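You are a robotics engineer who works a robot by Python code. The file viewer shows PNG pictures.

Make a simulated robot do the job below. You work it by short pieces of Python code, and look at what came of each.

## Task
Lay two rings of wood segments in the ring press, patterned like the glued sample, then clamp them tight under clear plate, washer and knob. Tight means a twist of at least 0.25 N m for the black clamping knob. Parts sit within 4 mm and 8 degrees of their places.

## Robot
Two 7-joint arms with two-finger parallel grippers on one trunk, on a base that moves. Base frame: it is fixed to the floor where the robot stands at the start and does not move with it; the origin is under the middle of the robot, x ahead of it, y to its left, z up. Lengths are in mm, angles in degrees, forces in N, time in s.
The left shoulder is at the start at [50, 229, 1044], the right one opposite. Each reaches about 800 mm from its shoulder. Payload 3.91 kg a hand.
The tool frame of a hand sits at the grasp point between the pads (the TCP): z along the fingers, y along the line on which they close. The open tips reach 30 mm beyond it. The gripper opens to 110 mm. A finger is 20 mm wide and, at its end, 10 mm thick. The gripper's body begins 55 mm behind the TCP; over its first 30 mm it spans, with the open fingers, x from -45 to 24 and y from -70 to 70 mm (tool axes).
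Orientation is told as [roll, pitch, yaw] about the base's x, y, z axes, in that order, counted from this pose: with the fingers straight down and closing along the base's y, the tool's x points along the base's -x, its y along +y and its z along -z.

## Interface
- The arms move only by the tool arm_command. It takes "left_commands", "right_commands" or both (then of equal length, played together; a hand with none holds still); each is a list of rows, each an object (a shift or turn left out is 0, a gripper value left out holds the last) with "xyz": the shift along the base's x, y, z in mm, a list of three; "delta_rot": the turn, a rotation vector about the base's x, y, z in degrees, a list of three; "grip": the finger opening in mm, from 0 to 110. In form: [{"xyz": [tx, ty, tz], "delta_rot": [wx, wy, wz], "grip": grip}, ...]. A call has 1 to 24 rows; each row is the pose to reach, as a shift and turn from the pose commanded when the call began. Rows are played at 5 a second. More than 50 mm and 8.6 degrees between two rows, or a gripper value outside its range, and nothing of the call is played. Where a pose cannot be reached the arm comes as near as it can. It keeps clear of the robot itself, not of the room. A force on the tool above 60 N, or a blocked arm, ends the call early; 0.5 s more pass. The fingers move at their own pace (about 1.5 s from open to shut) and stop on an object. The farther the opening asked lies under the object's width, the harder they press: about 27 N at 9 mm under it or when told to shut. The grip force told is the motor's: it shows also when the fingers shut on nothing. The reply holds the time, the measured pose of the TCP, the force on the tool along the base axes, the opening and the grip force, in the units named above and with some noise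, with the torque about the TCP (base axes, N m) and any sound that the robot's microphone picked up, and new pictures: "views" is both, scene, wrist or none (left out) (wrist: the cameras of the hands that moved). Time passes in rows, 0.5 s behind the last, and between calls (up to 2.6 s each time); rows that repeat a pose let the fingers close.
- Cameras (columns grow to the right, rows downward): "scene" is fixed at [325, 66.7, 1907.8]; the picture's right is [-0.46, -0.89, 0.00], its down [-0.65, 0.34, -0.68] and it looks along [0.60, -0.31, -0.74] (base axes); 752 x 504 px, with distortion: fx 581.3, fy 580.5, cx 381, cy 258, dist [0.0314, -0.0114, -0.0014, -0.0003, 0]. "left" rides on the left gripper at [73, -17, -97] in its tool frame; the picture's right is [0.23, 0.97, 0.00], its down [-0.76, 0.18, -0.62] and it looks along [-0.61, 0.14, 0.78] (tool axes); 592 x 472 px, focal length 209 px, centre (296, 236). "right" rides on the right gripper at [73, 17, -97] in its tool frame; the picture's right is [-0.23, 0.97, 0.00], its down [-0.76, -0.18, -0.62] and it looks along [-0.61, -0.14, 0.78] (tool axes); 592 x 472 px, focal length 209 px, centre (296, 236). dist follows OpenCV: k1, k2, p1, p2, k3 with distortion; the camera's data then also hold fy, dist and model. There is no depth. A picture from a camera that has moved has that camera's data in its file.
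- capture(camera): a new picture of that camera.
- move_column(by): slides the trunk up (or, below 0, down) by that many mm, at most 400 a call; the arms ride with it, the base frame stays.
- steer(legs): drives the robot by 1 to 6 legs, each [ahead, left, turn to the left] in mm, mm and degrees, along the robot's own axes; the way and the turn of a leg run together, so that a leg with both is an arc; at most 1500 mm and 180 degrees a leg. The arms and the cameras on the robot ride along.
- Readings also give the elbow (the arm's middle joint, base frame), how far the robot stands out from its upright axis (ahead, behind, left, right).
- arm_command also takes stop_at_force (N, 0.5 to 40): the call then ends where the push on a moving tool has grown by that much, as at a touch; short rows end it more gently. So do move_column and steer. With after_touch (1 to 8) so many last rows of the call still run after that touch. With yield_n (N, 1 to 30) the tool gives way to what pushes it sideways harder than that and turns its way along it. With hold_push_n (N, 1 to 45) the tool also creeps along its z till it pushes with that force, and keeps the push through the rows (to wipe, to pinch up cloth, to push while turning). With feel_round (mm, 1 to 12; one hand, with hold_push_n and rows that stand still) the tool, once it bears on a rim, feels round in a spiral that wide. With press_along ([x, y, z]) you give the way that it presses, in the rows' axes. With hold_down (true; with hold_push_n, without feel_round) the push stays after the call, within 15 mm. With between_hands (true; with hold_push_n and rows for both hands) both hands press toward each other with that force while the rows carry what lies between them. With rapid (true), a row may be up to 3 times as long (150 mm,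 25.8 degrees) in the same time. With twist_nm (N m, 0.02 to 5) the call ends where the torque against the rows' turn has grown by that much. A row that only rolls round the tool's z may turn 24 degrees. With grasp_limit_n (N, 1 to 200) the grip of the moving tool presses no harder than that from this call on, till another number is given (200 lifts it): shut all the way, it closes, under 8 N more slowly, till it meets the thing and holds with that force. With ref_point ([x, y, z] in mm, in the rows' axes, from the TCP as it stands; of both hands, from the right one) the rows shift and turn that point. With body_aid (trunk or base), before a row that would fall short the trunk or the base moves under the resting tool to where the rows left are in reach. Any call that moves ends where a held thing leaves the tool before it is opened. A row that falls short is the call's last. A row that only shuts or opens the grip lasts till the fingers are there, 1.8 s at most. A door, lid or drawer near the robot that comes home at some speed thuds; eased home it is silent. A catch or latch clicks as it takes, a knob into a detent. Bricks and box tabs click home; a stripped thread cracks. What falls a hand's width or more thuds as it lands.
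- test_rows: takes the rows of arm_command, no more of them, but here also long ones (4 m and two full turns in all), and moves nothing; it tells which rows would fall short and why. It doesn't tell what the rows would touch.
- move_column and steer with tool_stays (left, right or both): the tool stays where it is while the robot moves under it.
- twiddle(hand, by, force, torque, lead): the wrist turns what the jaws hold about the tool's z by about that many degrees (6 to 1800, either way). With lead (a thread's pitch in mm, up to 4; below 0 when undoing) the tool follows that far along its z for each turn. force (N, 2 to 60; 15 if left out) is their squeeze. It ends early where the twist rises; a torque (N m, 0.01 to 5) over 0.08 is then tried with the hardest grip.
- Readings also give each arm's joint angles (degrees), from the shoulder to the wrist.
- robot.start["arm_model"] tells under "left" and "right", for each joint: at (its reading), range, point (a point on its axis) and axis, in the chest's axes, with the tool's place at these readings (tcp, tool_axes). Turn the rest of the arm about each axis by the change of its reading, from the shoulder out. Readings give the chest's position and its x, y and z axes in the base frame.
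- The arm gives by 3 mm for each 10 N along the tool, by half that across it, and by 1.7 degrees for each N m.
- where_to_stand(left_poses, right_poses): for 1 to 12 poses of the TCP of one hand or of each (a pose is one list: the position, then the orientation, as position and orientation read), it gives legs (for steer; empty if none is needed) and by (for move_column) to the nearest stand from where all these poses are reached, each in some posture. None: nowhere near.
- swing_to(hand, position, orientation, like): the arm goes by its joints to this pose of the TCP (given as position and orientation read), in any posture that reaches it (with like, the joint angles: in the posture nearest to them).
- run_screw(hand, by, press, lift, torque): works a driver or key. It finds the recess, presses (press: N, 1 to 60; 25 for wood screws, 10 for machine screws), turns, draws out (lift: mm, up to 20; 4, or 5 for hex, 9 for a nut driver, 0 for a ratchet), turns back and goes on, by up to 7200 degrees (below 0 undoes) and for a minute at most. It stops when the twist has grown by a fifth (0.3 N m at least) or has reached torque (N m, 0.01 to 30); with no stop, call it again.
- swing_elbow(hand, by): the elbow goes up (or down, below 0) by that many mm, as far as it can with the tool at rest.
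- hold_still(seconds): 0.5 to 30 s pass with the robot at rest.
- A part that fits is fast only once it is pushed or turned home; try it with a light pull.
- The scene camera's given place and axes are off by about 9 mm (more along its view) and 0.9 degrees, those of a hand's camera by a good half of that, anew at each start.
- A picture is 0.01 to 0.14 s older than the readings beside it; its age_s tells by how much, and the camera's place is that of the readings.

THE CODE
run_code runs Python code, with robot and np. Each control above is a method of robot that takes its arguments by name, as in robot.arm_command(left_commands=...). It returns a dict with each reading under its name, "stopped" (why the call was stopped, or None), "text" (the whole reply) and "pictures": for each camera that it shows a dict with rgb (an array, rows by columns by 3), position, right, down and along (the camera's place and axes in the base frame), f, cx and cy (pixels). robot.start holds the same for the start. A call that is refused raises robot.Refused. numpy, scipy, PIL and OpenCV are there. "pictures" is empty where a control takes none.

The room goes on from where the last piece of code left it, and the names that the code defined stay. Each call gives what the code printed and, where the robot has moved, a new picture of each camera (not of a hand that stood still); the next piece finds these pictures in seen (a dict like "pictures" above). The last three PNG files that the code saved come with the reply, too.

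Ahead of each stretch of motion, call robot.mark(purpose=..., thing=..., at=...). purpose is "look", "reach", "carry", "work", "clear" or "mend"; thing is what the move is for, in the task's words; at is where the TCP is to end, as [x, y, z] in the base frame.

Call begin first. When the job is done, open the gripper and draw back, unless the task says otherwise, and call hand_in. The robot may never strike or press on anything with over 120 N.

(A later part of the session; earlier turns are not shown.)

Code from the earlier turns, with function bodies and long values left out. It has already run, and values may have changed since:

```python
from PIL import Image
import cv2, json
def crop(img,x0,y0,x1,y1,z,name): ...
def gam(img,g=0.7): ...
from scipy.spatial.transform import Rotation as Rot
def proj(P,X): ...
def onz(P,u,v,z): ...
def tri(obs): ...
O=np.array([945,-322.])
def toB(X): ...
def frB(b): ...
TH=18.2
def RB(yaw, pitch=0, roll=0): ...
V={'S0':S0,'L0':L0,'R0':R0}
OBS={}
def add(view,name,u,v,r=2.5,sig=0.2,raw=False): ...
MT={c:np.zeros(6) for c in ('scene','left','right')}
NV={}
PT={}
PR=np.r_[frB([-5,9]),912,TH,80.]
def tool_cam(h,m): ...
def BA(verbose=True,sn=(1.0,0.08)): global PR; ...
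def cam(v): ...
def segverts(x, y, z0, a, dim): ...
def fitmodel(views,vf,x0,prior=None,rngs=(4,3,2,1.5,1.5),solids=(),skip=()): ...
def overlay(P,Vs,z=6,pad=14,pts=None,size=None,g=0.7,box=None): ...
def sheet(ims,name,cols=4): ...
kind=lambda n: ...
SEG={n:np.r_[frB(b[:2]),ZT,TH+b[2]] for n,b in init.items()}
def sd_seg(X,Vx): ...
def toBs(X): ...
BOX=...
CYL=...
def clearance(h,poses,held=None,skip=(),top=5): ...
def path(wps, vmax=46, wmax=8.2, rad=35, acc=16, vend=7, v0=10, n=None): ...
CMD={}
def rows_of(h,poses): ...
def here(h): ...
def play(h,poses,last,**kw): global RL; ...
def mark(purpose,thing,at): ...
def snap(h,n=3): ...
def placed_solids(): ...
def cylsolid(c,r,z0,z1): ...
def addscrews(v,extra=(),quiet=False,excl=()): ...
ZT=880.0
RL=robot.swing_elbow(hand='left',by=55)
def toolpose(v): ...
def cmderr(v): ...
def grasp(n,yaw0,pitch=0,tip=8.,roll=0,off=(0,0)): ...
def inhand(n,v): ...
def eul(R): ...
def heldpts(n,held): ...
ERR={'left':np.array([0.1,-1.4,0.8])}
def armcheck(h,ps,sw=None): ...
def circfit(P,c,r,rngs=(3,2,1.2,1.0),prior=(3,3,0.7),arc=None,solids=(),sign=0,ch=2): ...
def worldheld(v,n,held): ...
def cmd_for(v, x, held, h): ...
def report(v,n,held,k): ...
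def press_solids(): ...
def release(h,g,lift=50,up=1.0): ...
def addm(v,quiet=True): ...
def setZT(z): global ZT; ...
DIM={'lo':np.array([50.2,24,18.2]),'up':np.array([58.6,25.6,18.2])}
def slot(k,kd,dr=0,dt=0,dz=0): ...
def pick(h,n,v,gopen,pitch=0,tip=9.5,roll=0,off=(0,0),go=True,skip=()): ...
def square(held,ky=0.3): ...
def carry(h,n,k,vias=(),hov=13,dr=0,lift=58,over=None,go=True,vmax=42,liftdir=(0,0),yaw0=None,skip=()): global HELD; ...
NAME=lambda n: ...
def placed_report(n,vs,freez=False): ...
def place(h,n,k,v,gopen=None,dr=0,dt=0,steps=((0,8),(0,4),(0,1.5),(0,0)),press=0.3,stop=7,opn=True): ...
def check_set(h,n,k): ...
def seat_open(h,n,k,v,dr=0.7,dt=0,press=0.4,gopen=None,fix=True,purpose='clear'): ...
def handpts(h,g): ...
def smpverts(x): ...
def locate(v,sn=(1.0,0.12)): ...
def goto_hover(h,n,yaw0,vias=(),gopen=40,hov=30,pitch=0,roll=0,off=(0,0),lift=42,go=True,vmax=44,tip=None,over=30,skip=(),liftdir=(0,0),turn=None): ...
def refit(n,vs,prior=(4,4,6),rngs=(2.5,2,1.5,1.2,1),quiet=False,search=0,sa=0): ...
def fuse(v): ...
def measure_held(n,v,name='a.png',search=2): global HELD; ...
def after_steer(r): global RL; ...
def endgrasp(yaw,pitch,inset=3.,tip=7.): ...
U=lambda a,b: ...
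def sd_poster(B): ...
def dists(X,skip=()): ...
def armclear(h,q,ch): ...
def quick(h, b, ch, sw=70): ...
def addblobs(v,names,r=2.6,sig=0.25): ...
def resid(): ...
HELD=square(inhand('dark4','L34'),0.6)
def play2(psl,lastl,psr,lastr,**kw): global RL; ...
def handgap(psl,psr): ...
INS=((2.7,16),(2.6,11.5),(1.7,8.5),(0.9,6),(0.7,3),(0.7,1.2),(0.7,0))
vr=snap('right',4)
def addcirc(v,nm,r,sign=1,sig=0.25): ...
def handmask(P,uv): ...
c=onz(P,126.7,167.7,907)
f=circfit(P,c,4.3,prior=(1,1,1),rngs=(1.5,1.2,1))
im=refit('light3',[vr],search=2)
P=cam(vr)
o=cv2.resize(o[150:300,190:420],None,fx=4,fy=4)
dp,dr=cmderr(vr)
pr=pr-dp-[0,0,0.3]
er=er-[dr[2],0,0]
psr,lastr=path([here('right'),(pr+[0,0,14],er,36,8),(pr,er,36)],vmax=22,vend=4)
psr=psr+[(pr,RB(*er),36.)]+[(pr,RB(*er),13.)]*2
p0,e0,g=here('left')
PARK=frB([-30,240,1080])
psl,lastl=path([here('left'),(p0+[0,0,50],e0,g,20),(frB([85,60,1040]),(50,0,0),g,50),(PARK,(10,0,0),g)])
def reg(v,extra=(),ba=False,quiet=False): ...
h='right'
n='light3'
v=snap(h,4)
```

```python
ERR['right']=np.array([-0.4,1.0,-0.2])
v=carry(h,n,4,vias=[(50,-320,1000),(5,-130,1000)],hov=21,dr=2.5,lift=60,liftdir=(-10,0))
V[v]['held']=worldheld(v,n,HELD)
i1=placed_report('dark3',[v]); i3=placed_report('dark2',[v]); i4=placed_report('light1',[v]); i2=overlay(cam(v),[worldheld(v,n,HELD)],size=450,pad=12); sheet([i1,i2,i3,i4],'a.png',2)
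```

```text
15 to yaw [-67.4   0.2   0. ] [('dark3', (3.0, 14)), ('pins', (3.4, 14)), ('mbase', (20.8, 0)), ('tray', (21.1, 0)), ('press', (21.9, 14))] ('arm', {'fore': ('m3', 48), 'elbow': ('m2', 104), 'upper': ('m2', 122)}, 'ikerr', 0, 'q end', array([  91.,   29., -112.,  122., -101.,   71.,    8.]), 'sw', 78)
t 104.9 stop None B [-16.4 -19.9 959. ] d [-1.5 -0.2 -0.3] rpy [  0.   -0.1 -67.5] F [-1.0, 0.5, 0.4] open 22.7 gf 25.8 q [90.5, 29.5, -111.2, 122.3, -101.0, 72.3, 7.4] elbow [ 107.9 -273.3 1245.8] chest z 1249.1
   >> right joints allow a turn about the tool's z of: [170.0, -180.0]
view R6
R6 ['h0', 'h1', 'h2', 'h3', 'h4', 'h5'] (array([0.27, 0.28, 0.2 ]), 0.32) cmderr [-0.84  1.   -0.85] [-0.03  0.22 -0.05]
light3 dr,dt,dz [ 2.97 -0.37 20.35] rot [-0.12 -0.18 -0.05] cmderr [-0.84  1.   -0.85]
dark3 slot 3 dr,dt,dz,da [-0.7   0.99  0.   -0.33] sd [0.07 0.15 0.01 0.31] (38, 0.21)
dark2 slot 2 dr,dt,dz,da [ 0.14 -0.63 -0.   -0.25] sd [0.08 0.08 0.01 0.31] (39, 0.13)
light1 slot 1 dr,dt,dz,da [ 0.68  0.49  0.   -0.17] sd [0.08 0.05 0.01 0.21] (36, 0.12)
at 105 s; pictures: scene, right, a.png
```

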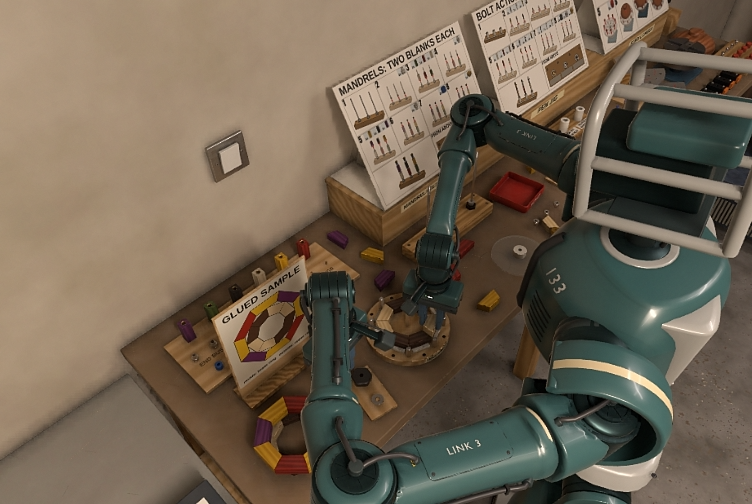

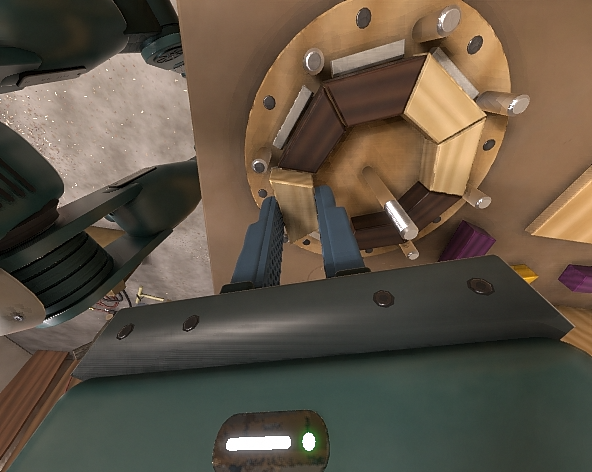

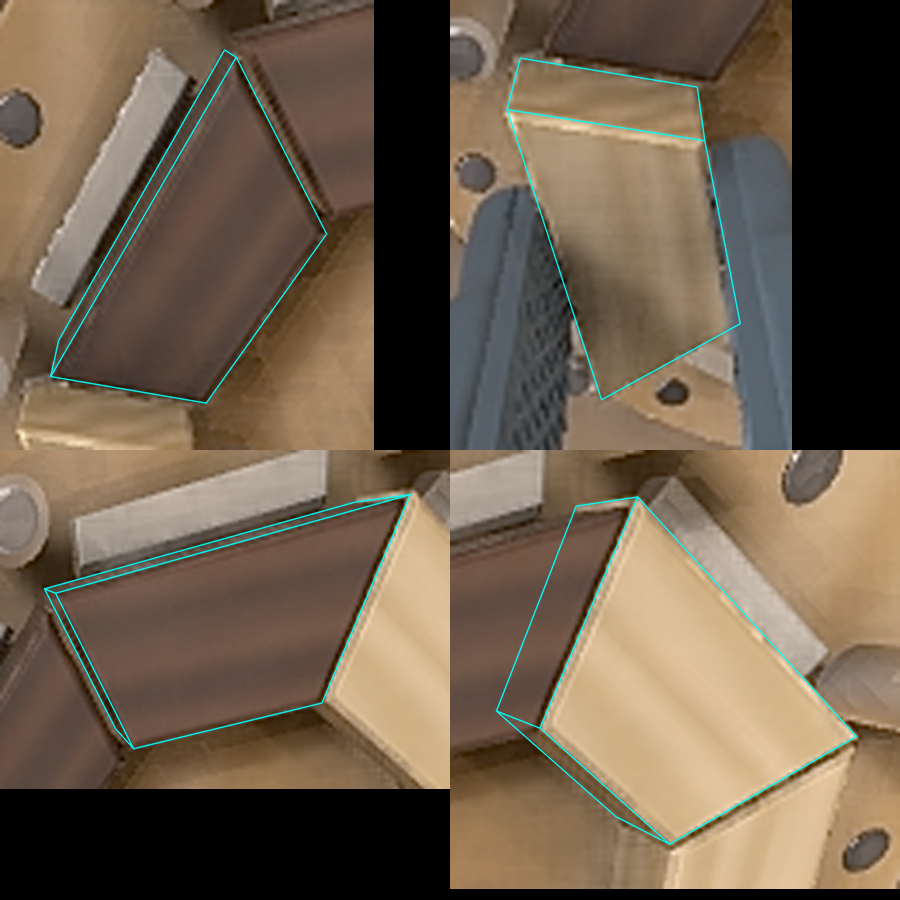

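```python
def rehold(n,vg,x0=None):
    global HELD
    setZT(PR[2]-17.1); p,R=toolpose(vg); c=R@HELD[0]+p; a=np.degrees(np.arctan2(*(R@HELD[1])[[1,0],0]))
    SEG[n]=np.r_[c[:2],ZT,a]; refit(n,[vg],rngs=(1.5,1.2,1),quiet=True); HELD=square(inhand(n,vg),0.6); SEG.pop(n); print('held',HELD[0])
BA(1); rehold(n,'R5'); report(v,n,HELD,4)
r=place(h,n,4,v,dt=0.6,steps=INS,opn=False,press=0.5)
v=check_set(h,n,4)
i1=placed_report('dark3',[v]); i2=overlay(cam(v),[worldheld(v,n,HELD)],size=600,pad=25); sheet([i1,i2],'a.png')
```

```text
scene [-0.4  -3.41  1.22  0.66 -0.97  0.56] +- [3.41 3.55 2.54 0.15 0.15 0.11]
left [ 1.5   1.72 -3.76 -0.36  0.14 -0.23] +- [0.23 0.29 0.45 0.04 0.05 0.06]
right [-1.33  1.41  7.42  0.45 -0.22 -0.25] +- [0.33 0.39 0.49 0.11 0.08 0.07]
press [ 977.06 -311.96  896.31   18.25   82.88] [ 33.6   -0.47 896.31] +- [0.23 0.22 0.53 0.07 0.11] cost 88.3
held [-1.4 -0.1 41.5]
light3 dr,dt,dz [ 2.93 -0.39 20.27] rot [-0.16 -0.18 -0.06] cmderr [-0.84  1.06 -0.35]
t 106.5 stop None B [-13.5 -18.6 939.1] d [-1.3  1.2  0.6] rpy [  0.1  -0.6 -67.5] F [1.3, 1.4, 0.2] open 22.7 gf 25.8 q [88.3, 28.8, -112.8, 120.7, -104.0, 71.3, 7.6] elbow [ 111.4 -271.  1231.7] chest z 1249.1
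   >> right joints allow a turn about the tool's z of: [170.0, -180.0]
view R7
R7 ['h0', 'h1', 'h3', 'h4', 'h5'] (array([0.25, 0.25, 0.17]), 0.13) cmderr [-0.91  1.03  1.22] [-0.2  -0.12 -0.14]
light3 dr,dt,dz [0.68 0.86 1.08] rot [ 0.38  0.14 -0.07] cmderr [-0.91  1.03  1.22]
dark3 slot 3 dr,dt,dz,da [-0.15  0.46 -0.    0.06] sd [0.08 0.09 0.01 0.36] (33, 0.16)
at 107 s; pictures: scene, right, a.png
```

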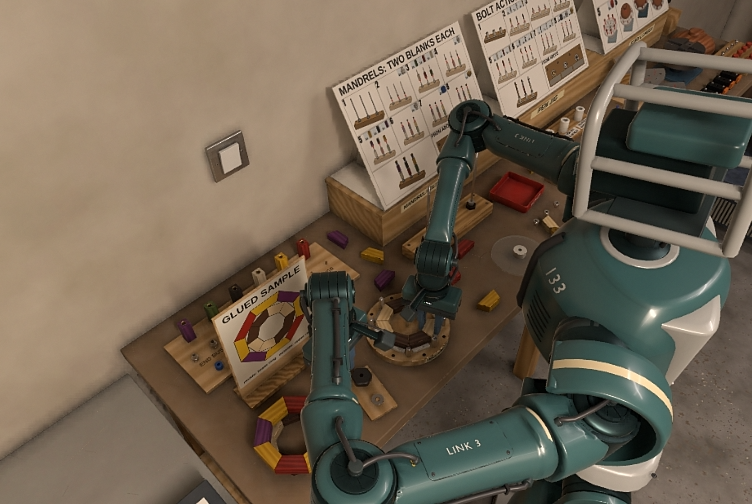

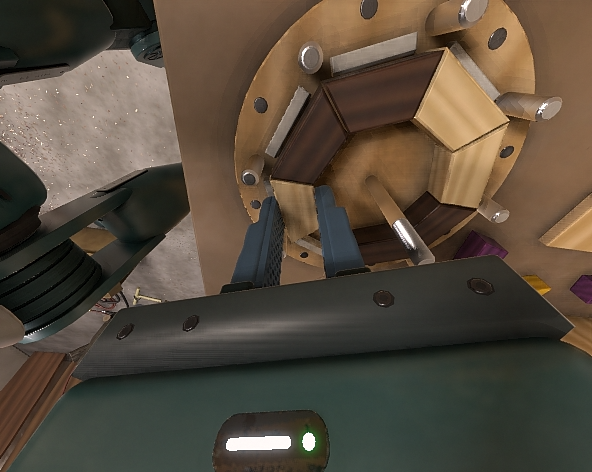

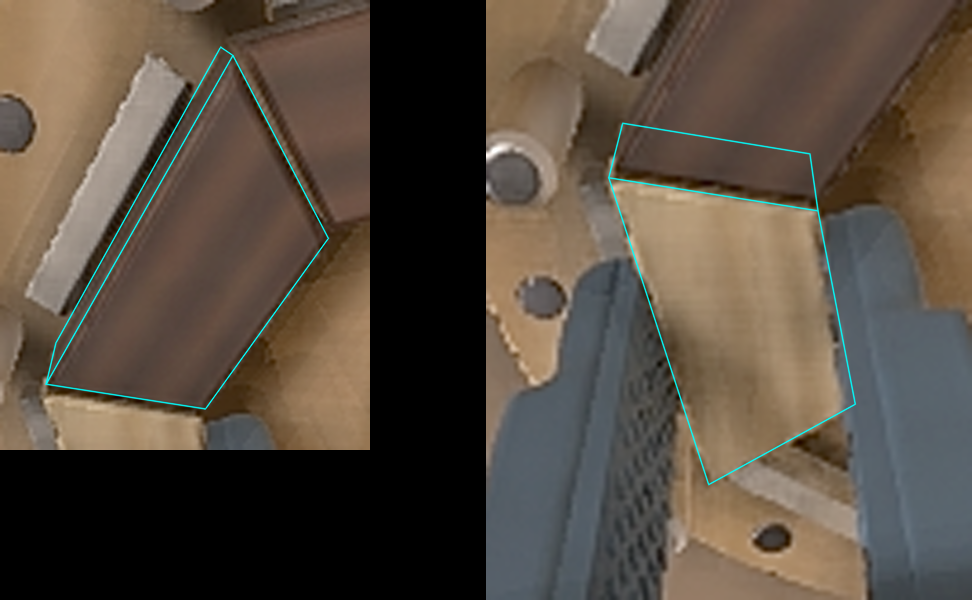

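```python
w=seat_open(h,n,4,v,dr=0.7,dt=0.35,press=0.3)
placed_report('light3',[w])
S=cam('S0'); C2=cam('R2'); U2=lambda a,b:(295+a/12,235+b/12); US=lambda a,b:(525+a/16,195+b/16)
for nm,a,b in[('nutA',US(490,555),U2(517,205)),('nutB',US(725,343),U2(325,400)),('bushA',US(178,413),U2(745,295)),('bushB',US(345,267),U2(600,424)),('l4 far long',US(368,322),U2(570,390)),('l4 far short',US(278,403),U2(655,320)),('l4 near short',US(395,528),U2(595,240)),('l4 near long',US(562,525),U2(445,225)),('y3 far long',US(960,158),U2(145,555)),('y3 far short',US(785,160),U2(265,542)),('y3 near long',US(885,385),U2(200,375))]:
    X,e_=tri([(S,*a),(C2,*b)]); print(nm,toB(X),e_)
P=cam('R4'); print('nutA in R4',toB(onz(P,208.3,275.7,905)))
X,e_=tri([(S,*US(490,555)),(P,208.3,275.7)]); print(toB(X),e_)
```

```text
t 107.4 stop None B [-11.1 -19.4 937.6] d [1.3 0.9 0.4] rpy [  0.2  -0.3 -67.5] F [0.5, 0.2, 0.0] open 32.8 gf 0.0 q [88.0, 28.9, -112.9, 120.6, -104.3, 70.8, 7.4] elbow [ 110.  -269.6 1228.3] chest z 1249.0
   >> right joints allow a turn about the tool's z of: [170.0, -180.0]
view R8
R8 ['h0', 'h1', 'h3', 'h5'] (array([0.25, 0.25, 0.18]), 0.09) cmderr [-1.02  0.55 -0.13] [-0.22 -0.21 -0.16]
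light3 slot 4 dr,dt,dz,da [0.51 0.69 0.   0.15] sd [0.12 0.13 0.01 0.43] (22, 0.14)
nutA [ -36.7 -462.4  901.9] [array([0. , 0.4]), array([0.1, 0.4])]
nutB [ -37.4 -526.   904. ] [array([-0. ,  0.3]), array([0. , 0.3])]
bushA [  15.7 -455.2  904.1] [array([0. , 0.1]), array([0. , 0.1])]
bushB [  15.1 -499.8  905.1] [array([-0. ,  0.2]), array([0. , 0.2])]
l4 far long [   9.6 -500.9  896.6] [array([-0. ,  0.1]), array([0. , 0.1])]
l4 far short [   8.2 -472.9  899.6] [array([-0. , -0.1]), array([-0. , -0.1])]
l4 near short [ -21.8 -457.9  904.3] [array([-0. , -0.6]), array([-0.1, -0.6])]
l4 near long [ -40.2 -479.1  896.7] [array([0.1, 1. ]), array([0.3, 1. ])]
y3 far long [ -40.5 -589.6  902.7] [array([-0.1,  0.4]), array([-0. ,  0.4])]
y3 far short [ -19.9 -572.1  901.7] [array([-0.1,  0.3]), array([0. , 0.3])]
y3 near long [ -58.8 -540.3  897.5] [array([0. , 0.7]), array([0.1, 0.7])]
nutA in R4 [ -33.2 -460.7  905. ]
[ -36.1 -462.8  902.5] [array([-0.,  0.]), array([0. , 0.1])]
at 107 s; pictures: scene, right
```

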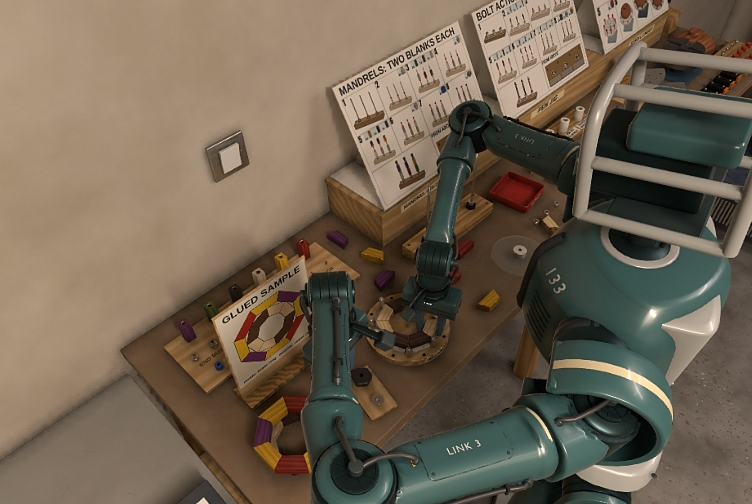

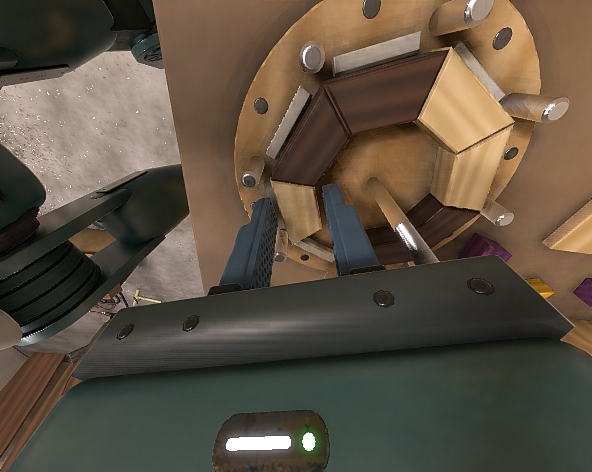

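```python
SEG['light4']=np.r_[frB([-8.2,-479.6]),ZT,TH-114.7]
CYL.update({'nutA':((-36.4,-462.5),12.5,903),'nutB':((-37.4,-526),12.5,904),'bushA':((15.7,-455.2),6.5,905),'bushB':((15.1,-499.8),6.5,905),'bushC':((15,-544.5),6.5,905)})
ERR['right']=np.array([-0.7,0.9,-0.2])
v=goto_hover(h,'light4',-23,vias=[(5,-150,1000),(15,-330,1000)],gopen=34,hov=32,lift=45,over=25)
crop(gam(V[v]['rgb']),200,80,420,270,6,'a.png')
```

```text
15 to yaw [-24.7   0.    0. ] [('light3', (4.5, 0)), ('dark3', (6.4, 0)), ('pins', (13.6, 0)), ('rod', (14.0, 0)), ('bushA', (15.2, 14))] ('arm', {'fore': ('m1', 112), 'elbow': ('m2', 93), 'upper': ('m2', 111)}, 'ikerr', 3.3, 'q end', array([  90.,  133., -113.,  128., -105.,   72., -133.]), 'sw', 79)
t 109.3 stop None B [   9.5 -209.3  999.8] d [-68.3 263.2  47.4] rpy [ -0.2   0.4 -49.6] F [0.5, -0.5, 0.5] open 34.2 gf 0.1 q [100.4, 76.7, -118.4, 143.6, -103.1, 77.2, -37.2] elbow [   7.3 -501.7 1260.1] chest z 1254.2
   >> right hand out of reach, approached as far as the arm can: row 7 (row 7: joint 4 at its end (1 is at the shoulder); short by 22.0 mm and 2.0 degrees)
   >> right joints allow a turn about the tool's z of: [210.0, -130.0]
view R9
R9 ['h6', 'm1', 'm2'] (array([0.44, 0.48, 0.48]), 0.25) cmderr [-68.94 262.7   48.09] [ -0.14   0.43 -24.9 ]
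at 109 s; pictures: scene, right, a.png
```

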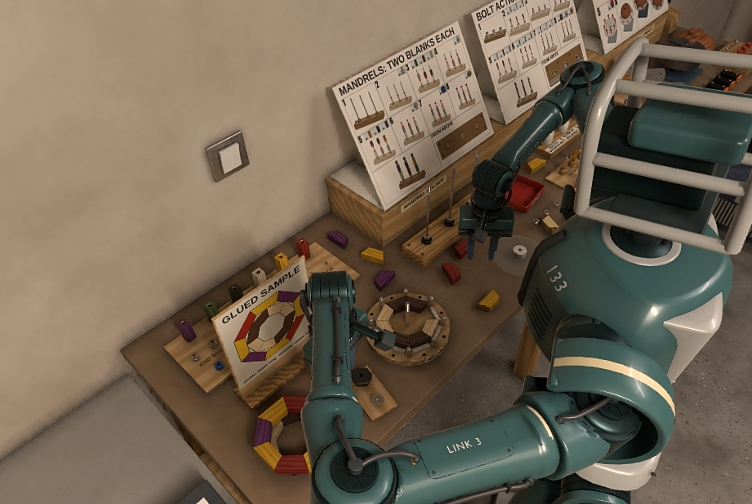

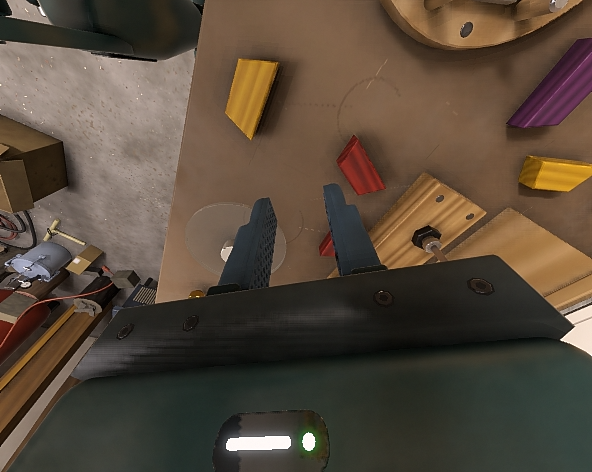

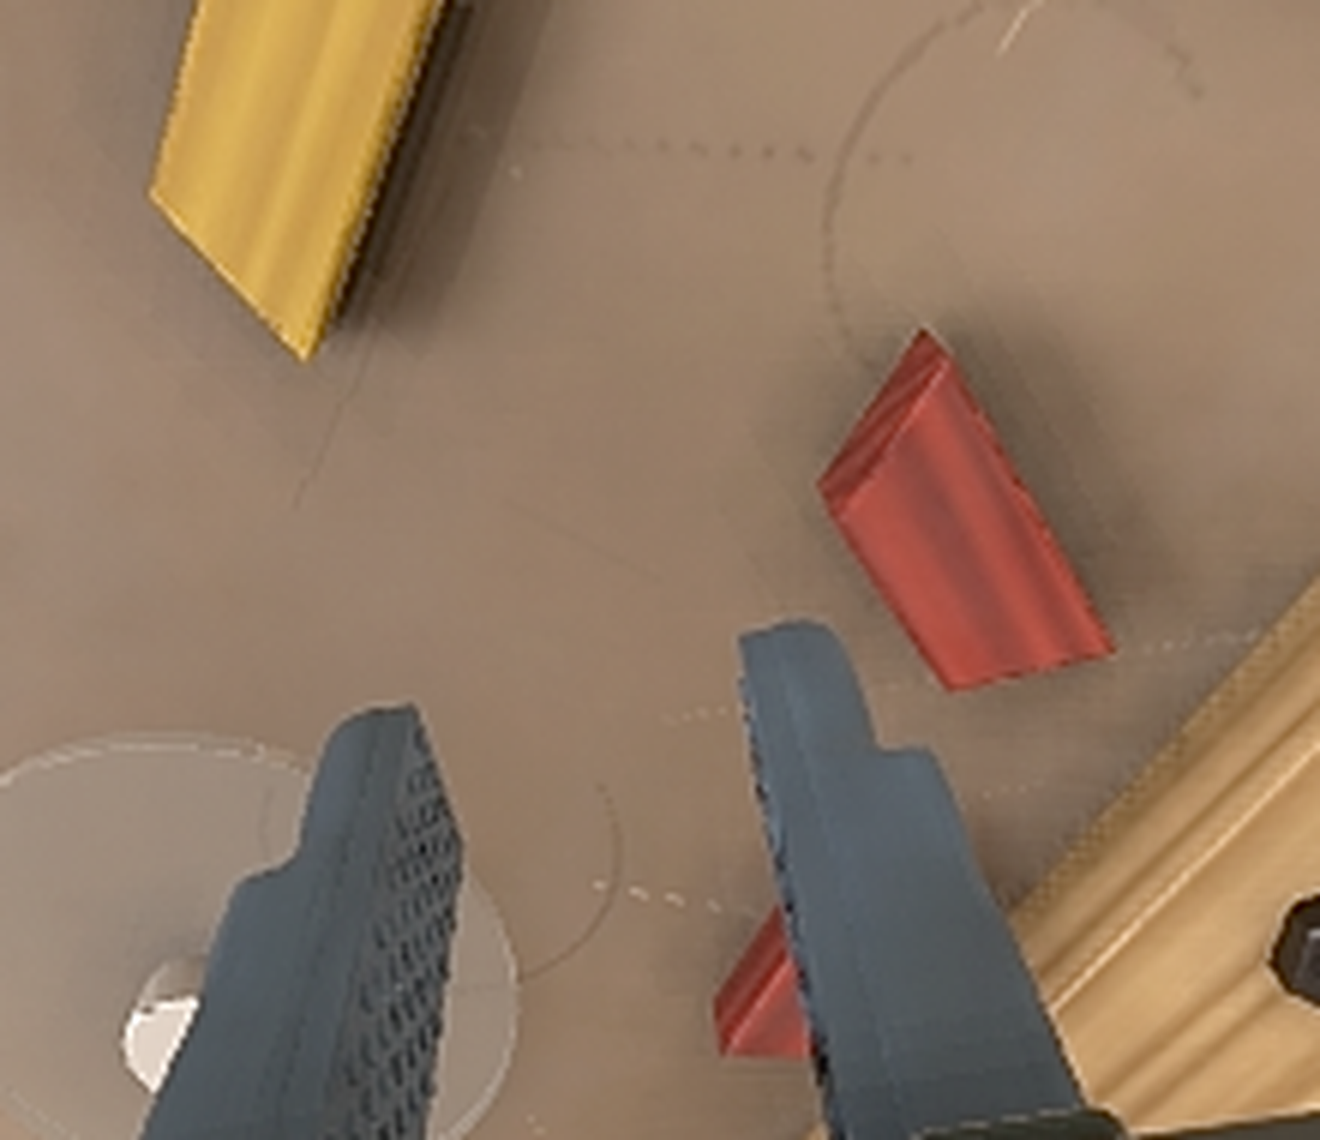

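```python
print(RL['text'])
for d in([0,0,0],[5,0,0],[-5,0,0],[-15,0,0]):
    print(d,robot.test_rows(right_commands=[dict(xyz=[float(c) for c in frB(d[:2])-O]+[0])])['text'])
print(toB(toolpose('R9')[0]),eul(toolpose('R9')[1]))
```

```text
t: 109.3
left_position: [841.8, -102.1, 1079.1]
left_orientation: [0.2, -0.2, 28.4]
left_ft_force: [-1.5, 0.4, -0.1]
left_torque: [-0.01, 0.02, -0.04]
left_opening: 32.6
left_gripper_force: 0.0
left_joint angles: [102.6, 42.8, -102.2, 110.8, 97.2, -83.4, 51.3]
left_elbow: [558.6, -5.1, 1300.6]
right_position: [1019.4, -517.9, 999.8]
right_orientation: [-0.2, 0.4, -31.4]
right_ft_force: [0.5, -0.5, 0.5]
right_torque: [-0.05, 0.01, -0.01]
right_opening: 34.2
right_gripper_force: 0.1
right_joint angles: [100.4, 76.7, -118.4, 143.6, -103.1, 77.2, -37.2]
right_elbow: [1108.6, -796.3, 1260.1]
right hand out of reach, approached as far as the arm can: row 7 (row 7: joint 4 at its end (1 is at the shoulder); short by 22.0 mm and 2.0 degrees)
right joints allow a turn about the tool's z of: [210.0, -130.0]
trunk travel left (down, up): [-471.0, 32.0]
robot x, y, heading: [647.1, -513.4, 43.7]
stands out: [471.0, 295.0, 489.0, 589.0]
chest position: [644.4, -510.5, 1254.2]
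chest axes: [[0.7231, 0.6907, -0.0006], [-0.6907, 0.7231, -0.0004], [0.0002, 0.0006, 1.0]]
[0, 0, 0] every row is in reach
[5, 0, 0] every row is in reach
[-5, 0, 0] right hand would fall short: row 1 (row 1: joint 4 at its end (1 is at the shoulder); short by 4.0 mm and 0.0 degrees; the last pose is in reach with the trunk moved by -150.0 mm; with body_aid the robot looks for a place from which the rows are in reach)
[-15, 0, 0] right hand would fall short: row 1 (row 1: joint 4 at its end (1 is at the shoulder); short by 14.0 mm and 0.0 degrees; the last pose is in reach with the trunk moved by -200.0 mm; with body_aid the robot looks for a place from which the rows are in reach)
[   8.7 -209.6 1000.5] [-49.6  -0.4  -0.3]
at 109 s; pictures: scene
```

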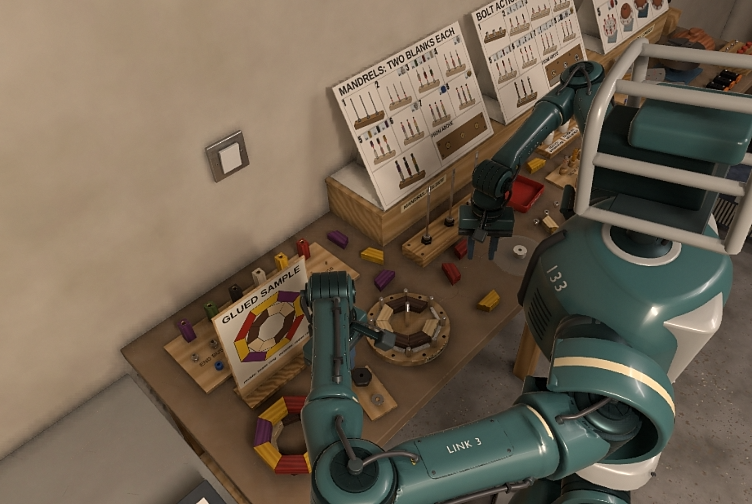

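```python
p_,R_=toolpose('R9'); CMD['right']=dict(p=p_-np.array([-0.3,0.4,0]),e=np.array([-49.6,-0.3,-0.2]),g=34.); V['R9']['cmd']=dict(CMD['right']); ERR['right']=np.array([-0.3,0.4,0])
_play=play
def play(h,poses,last,**kw):
    if len(poses)>5:
        t=robot.test_rows(**{h+'_commands':rows_of(h,poses[:24])})['text']
        if 'every row is in reach' not in t: raise RuntimeError(t)
    return _play(h,poses,last,**kw)
for m in('yellow2','red1','purple1','yellow1'): refit(m,['R9'])
p,e=grasp('light4',-23,0,11); p=p-ERR[h]
ps,last=path([here(h),(frB([42,-280,992]),(-43,0,0),34,60),(frB([28,-400,985]),(-31,0,0),34,50),(p+[0,0,52],e,34,20),(p+[0,0,32],e,34)])
print(len(ps),clearance(h,ps),armcheck(h,ps))
mark('reach','light wood segment',p)
play(h,ps,last); v=snap(h,4); reg(v)
crop(gam(V[v]['rgb']),200,80,420,270,6,'a.png')
```

```text
yellow2 [ -52.69 -179.73] 0.55 moved [-1.22 -0.74  0.92] sd [0.11 0.17 0.59] (34, 0.24)
red1 [  64.64 -189.04] 65.51 moved [ 0.87  0.13 -0.14] sd [0.15 0.12 0.38] (23, 0.11)
purple1 [167.32 -63.89] 189.08 moved [-0.67  0.08  0.36] sd [0.09 0.15 0.28] (36, 0.06)
yellow1 [ 237.07 -103.38] 111.94 moved [-1.36 -0.    0.27] sd [0.24 0.19 0.33] (29, 0.11)
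10 [('bushA', (15.2, 9)), ('bushB', (21.1, 9)), ('nutB', (21.8, 9)), ('nutA', (22.2, 9)), ('light4', (23.3, 9))] ('arm', {'fore': ('m2', 120), 'elbow': ('m3', 204), 'upper': ('m3', 222)}, 'ikerr', 0, 'q end', array([  94.,  134., -116.,  127., -107.,   73., -133.]), 'sw', 81)
t 111.5 stop None B [  -8.7 -479.3  950.5] d [-0.9  0.6 -1.7] rpy [  0.2  -0.1 -25. ] F [0.1, 0.9, -0.6] open 34.2 gf 0.0 q [95.1, 134.7, -116.0, 128.0, -107.1, 74.6, -133.2] elbow [-283.9 -567.9 1226.8] chest z 1250.9
   >> right joints allow a turn about the tool's z of: [310.0, -40.0]
view R10
R10 ['hub'] (array([0.4 , 0.65, 0.84]), 0.04) cmderr [-1.35  0.85 -0.95] [ 0.14 -0.2  -0.13]
at 112 s; pictures: scene, right, a.png
```

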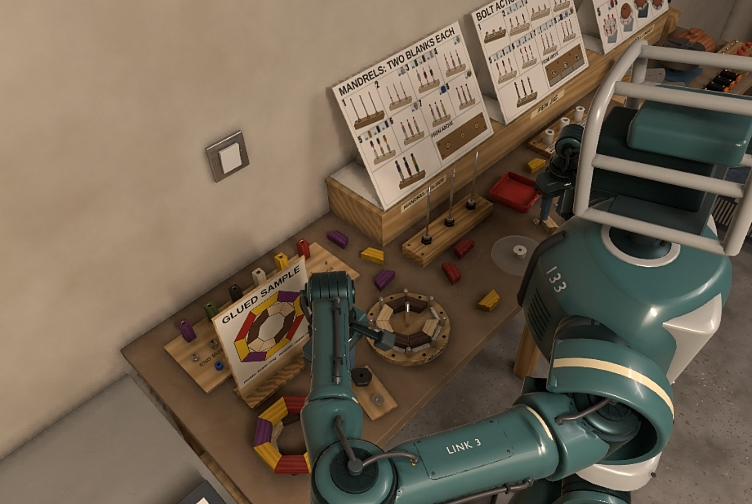

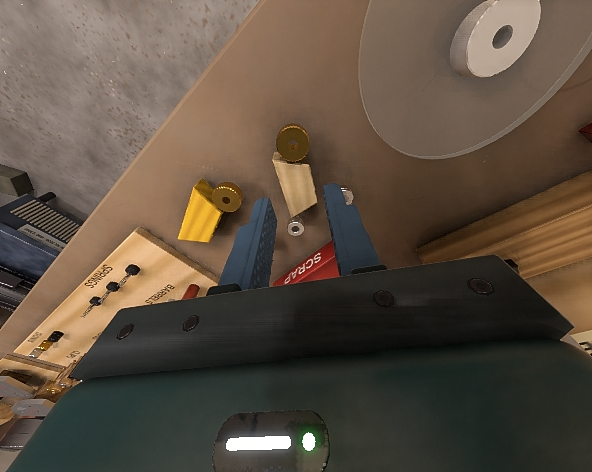

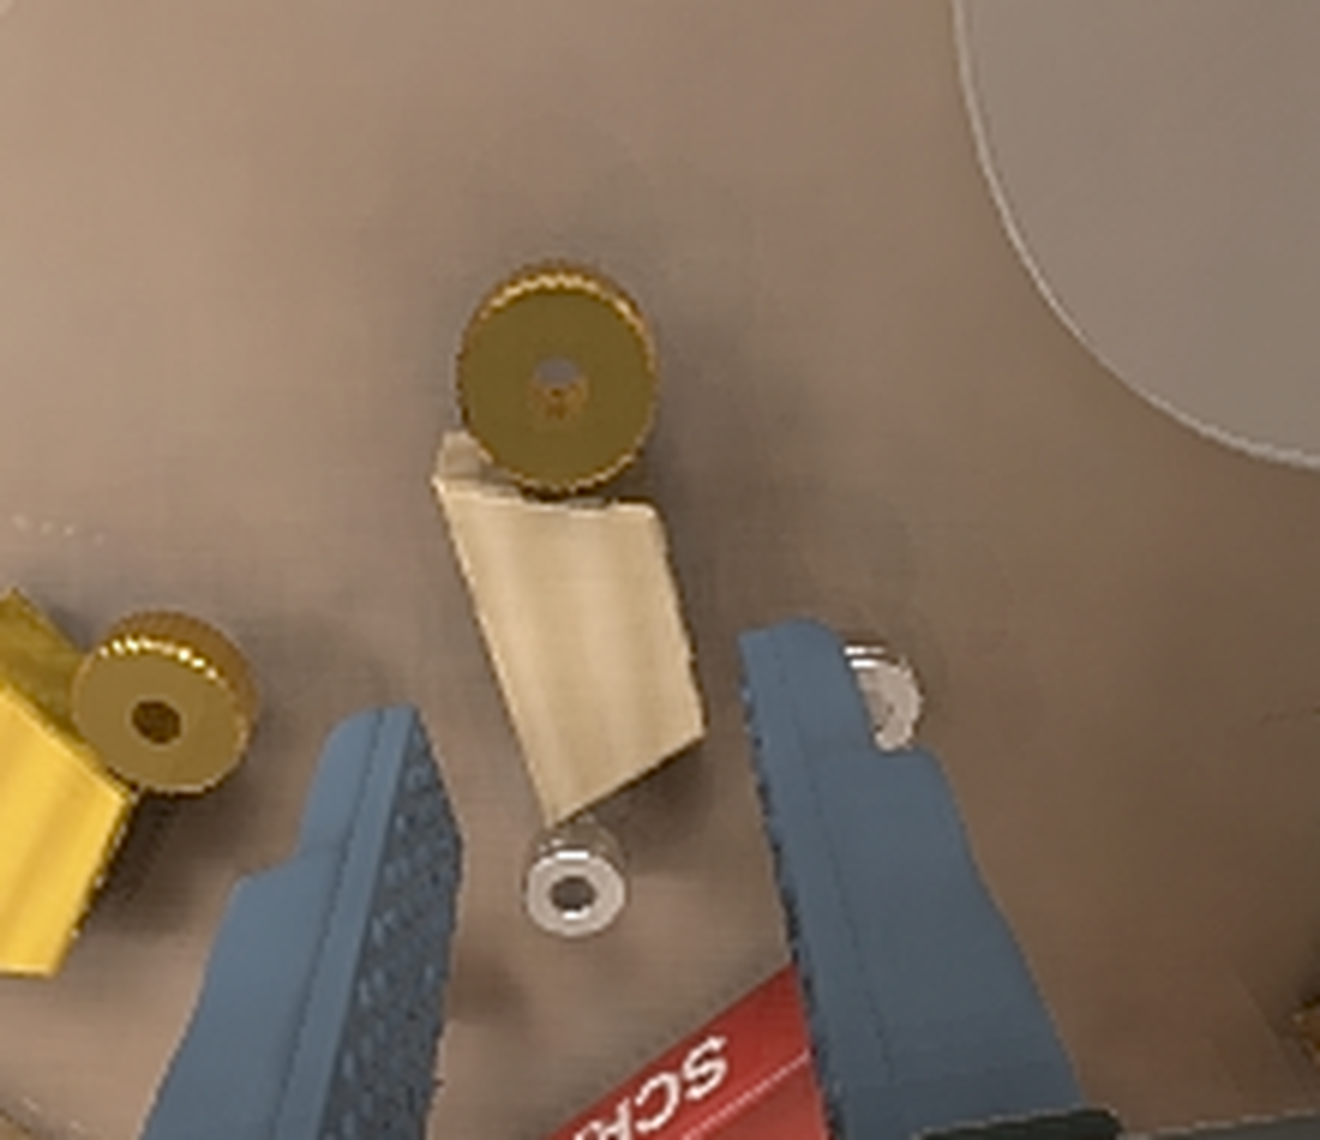

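```python
P=cam(v); U=lambda a,b:(200+a/6,80+b/6); S=cam('S0')
for nm,a,b in[('nutA',US(490,555),U(557,390)),('nutB',US(725,343),U(157,722)),('bushB',US(345,267),U(573,893))]:
    X,e_=tri([(S,*a),(P,*b),(C2,*{'nutA':U2(517,205),'nutB':U2(325,400),'bushB':U2(600,424)}[nm])]); print(nm,toB(X),e_)
    f=circfit(P,X,12 if nm[0]=='n' else 6.3,prior=(1,1,1.5),rngs=(2,1.5,1)); print('   circle',toB(f[0][:2]),f[0][2],f[1:])
    CYL[nm]=(tuple(toB(f[0][:2])),f[0][2],X[2])
cs=[onz(P,*U(*c),ZT+18.2) for c in[(432,482),(553,826),(706,735),(657,505)]]; print([toB(c) for c in cs])
d=cs[1]-cs[0]; a=np.degrees(np.arctan2(d[1],d[0]))-90
SEG['light4']=np.r_[(cs[0]+cs[1])[:2]/2-12*np.array([np.cos(np.radians(a)),np.sin(np.radians(a))]),ZT,a]
ex=[cylsolid(frB(CYL[k][0]),CYL[k][1],CYL[k][2]-11,CYL[k][2]) for k in('nutA','nutB','bushB')]
def refit_x(n,vs,ex,prior=(2,2,3),rngs=(1.5,1.2,1)):
    z=SEG[n][2]; x,sd,q=fitmodel([cam(w) for w in vs],lambda x:segverts(x[0],x[1],z,x[2],DIM[kind(n)]),SEG[n][[0,1,3]],prior=prior,rngs=rngs,solids=ex)
    SEG[n]=np.r_[x[:2],z,x[2]]; print(n,toB(x[:2]),x[2]-TH,sd,q); return overlay(cam(vs[-1]),[segverts(*SEG[n],DIM[kind(n)])],size=500,pad=18)
i1=refit_x('light4',[v],ex)
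cs=[onz(P,*c,ZT+18.2) for c in[(193.3,187.5),(178,240),(208.8,242.5),(222.5,213)]]; print([toB(c) for c in cs])
d=cs[1]-cs[0]; a=np.degrees(np.arctan2(d[1],d[0]))-90
SEG['yellow3']=np.r_[(cs[0]+cs[1])[:2]/2-12.8*np.array([np.cos(np.radians(a)),np.sin(np.radians(a))]),ZT,a]
i2=refit_x('yellow3',[v],ex); sheet([i1,i2],'a.png')
for m,ks in(('light4',('nutA','bushB','bushA')),('yellow3',('nutB',))):
    Vx=segverts(*SEG[m],DIM[kind(m)])
    for k in ks: print(m,k,'plan gap',sd_seg(np.r_[frB(CYL[k][0]),ZT+9][None],Vx)[0]-CYL[k][1])
```

```text
nutA [ -36.9 -462.2  902.2] [array([0.1, 0.4]), array([0.1, 0.1]), array([0.1, 0.4])]
   circle [ -37. -462.] 10.876634281755523 (0.10767724234969797, 1.0, 17.99830436706543)
nutB [ -37.3 -525.9  904. ] [array([-0.1,  0.3]), array([-0.4,  0. ]), array([0.1, 0.3])]
   circle [ -37.3 -525.3] 10.713598976982366 (0.1738106543327026, 1.0, 21.259235382080078)
bushB [  15.4 -500.5  904.5] [array([-0. ,  0.2]), array([0.4, 0.1]), array([-0.1,  0.2])]
   circle [  15.4 -500.8] 6.97056834327915 (0.16353103527883678, 1.0, 27.54863739013672)
[array([ -37. , -480.6,  897.4]), array([   8.5, -499. ,  897.4]), array([   9.7, -474.3,  897.4]), array([ -18.9, -461.7,  897.4])]
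light4 [  -9.5 -479. ] -113.15932118826197 [0.2 0.1 0.4] (19, 0.08)
[array([ -58.2, -540.9,  897.4]), array([ -36. , -595.5,  897.4]), array([ -17.1, -575.9,  897.4]), array([ -30. , -541.2,  897.4])]
yellow3 [ -35.7 -563.1] -158.27465669334916 [0.1 0.1 0.3] (23, 0.06)
light4 nutA plan gap 1.9606206004669051
light4 bushB plan gap -0.48420931091438835
light4 bushA plan gap 14.294670601644665
yellow3 nutB plan gap 4.909636966267765
at 112 s; pictures: a.png
```

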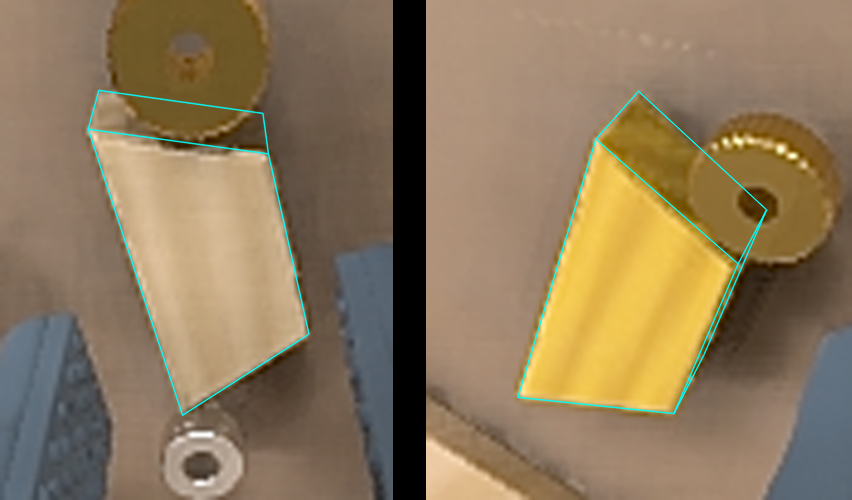

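```python
CYL['bushA']=((16,-456.2),6.8,905); n='light4'
dp,dr=cmderr(v); p,e=grasp(n,-23,0,11,0,(2.5,-1.5)); pc=p-dp+[0,0,0.3]; ec=e-[dr[2],0,0]
ps=[(pc+[0,0,z],RB(*ec),30.8) for z in(26,19,13,8,4,1.2,0)]
print(clearance(h,[(a+dp,b,c) for a,b,c in ps]))
r=play(h,ps,np.r_[pc,ec,30.8],stop_at_force=4)
v=snap(h,4); reg(v); refit_x(n,[v],ex); p_,R_=toolpose(v); print('in tool',R_.T@(SEG[n][:3]-p_))
crop(gam(V[v]['rgb']),220,110,400,270,6,'a.png')
```

```text
[('light4', (1.9, 6)), ('bushA', (3.2, 6)), ('bench', (9.3, 6)), ('nutA', (10.6, 2)), ('nutB', (14.4, 6))]
t 113.4 stop None B [ -11.2 -480.1  920.3] d [-0.   0.6 -1.2] rpy [  0.2  -0.3 -23.1] F [0.7, -0.7, 0.9] open 31.2 gf 0.0 q [93.1, 132.0, -122.0, 125.6, -110.2, 67.2, -133.1] elbow [-271.2 -574.1 1230.6] chest z 1253.7
   >> right joints allow a turn about the tool's z of: [310.0, -40.0]
view R11
R11 ['hub'] (array([0.37, 0.71, 0.76]), 0.03) cmderr [-1.44  1.17 -0.83] [ 0.14 -0.21 -0.06]
light4 [  -9.5 -479.2] -113.19431513849636 [0.2 0.1 0.4] (22, 0.14)
in tool [-2.5  0.9 41.4]
at 113 s; pictures: scene, right, a.png
```

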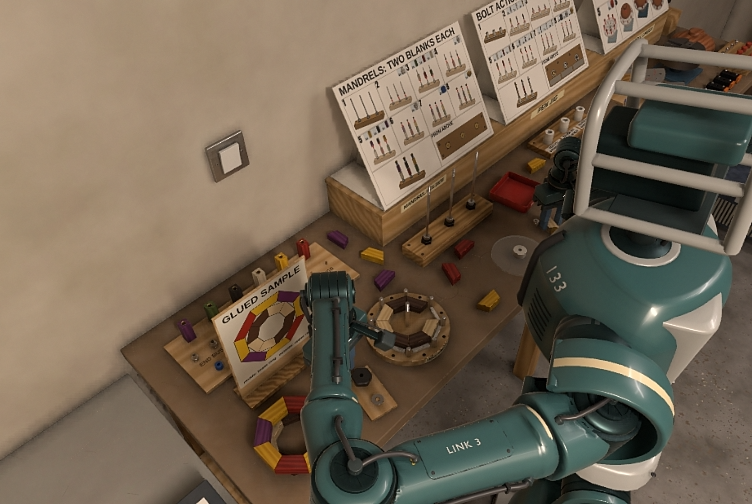

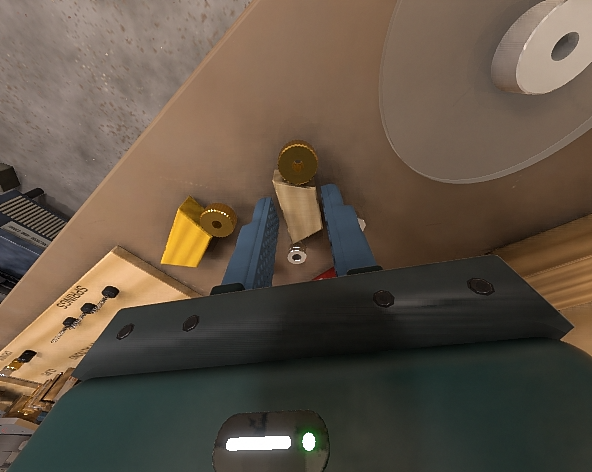

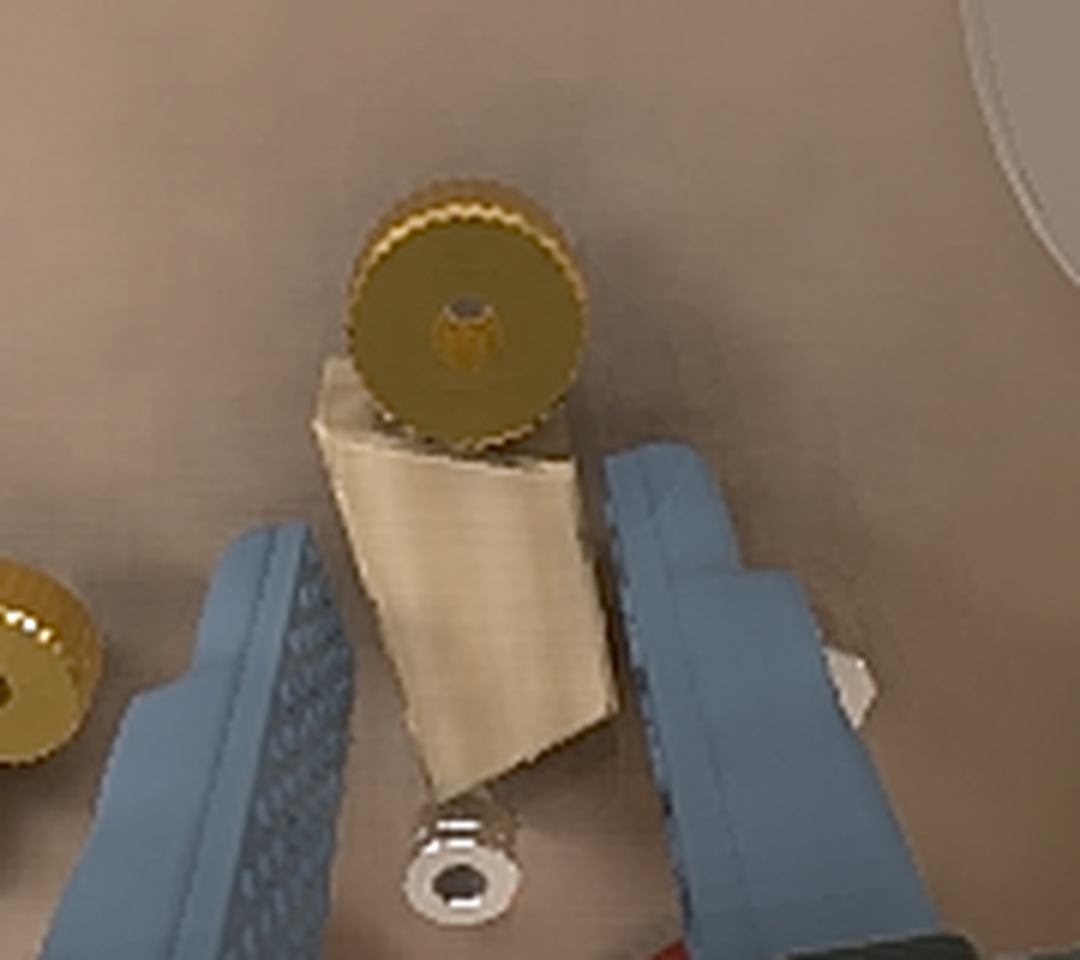

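```python
p0,e0,g=here(h); p1=p0+RB(*e0)@[0.3,-2.2,0]
r=play(h,[(p1,RB(*e0),13.)]*3,np.r_[p1,e0,13])
v=snap(h,4); reg(v); VG=v
p_,R_=toolpose(v); x=SEG[n]; y=R_[:2,1]; x[:2]+=y*(((p_+R_@[0,0,25])[:2]-x[:2])@y)
i1=refit_x(n,[v],ex); raw=inhand(n,v); HELD=square(raw,0.6); print(raw[0],Rot.from_matrix(raw[1]).as_euler('ZYX',degrees=True))
P=cam(v)
for k in('nutA','bushB'):
    f=circfit(P,np.r_[frB(CYL[k][0]),CYL[k][2]],CYL[k][1],prior=(1,1,0.3),rngs=(2,1.5,1)); print(k,toB(f[0][:2]),f[0][2],'gap',sd_seg(np.r_[f[0][:2],ZT+9][None],segverts(*SEG[n],DIM['lo']))[0]-f[0][2])
Image.fromarray(i1).save('a.png')
```

```text
t 114.1 stop None B [ -12.8 -481.6  920.1] d [-0.6  0.8 -1.4] rpy [  0.2  -0.3 -23.1] F [0.3, 0.6, 0.0] open 22.9 gf 26.9 q [92.9, 132.2, -121.9, 125.4, -110.0, 67.1, -133.7] elbow [-272.9 -570.9 1230.3] chest z 1253.7
   >> right joints allow a turn about the tool's z of: [310.0, -40.0]
view R12
R12 ['hub'] (array([0.38, 0.73, 0.77]), 0.04) cmderr [-0.98  0.27  0.13] [ 0.06 -0.25 -0.08]
light4 [ -11.7 -483.1] -113.03564837807728 [0.2 0.1 0.4] (14, 0.11)
[-1.7 -0.4 42.4] [-90.1   0.1 179.8]
nutA [ -37.4 -462.9] 10.662274539716252 gap 3.1464777468817395
bushB [  15.7 -502.4] 6.940285348034358 gap 2.0349888064239003
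at 114 s; pictures: scene, right, a.png
```

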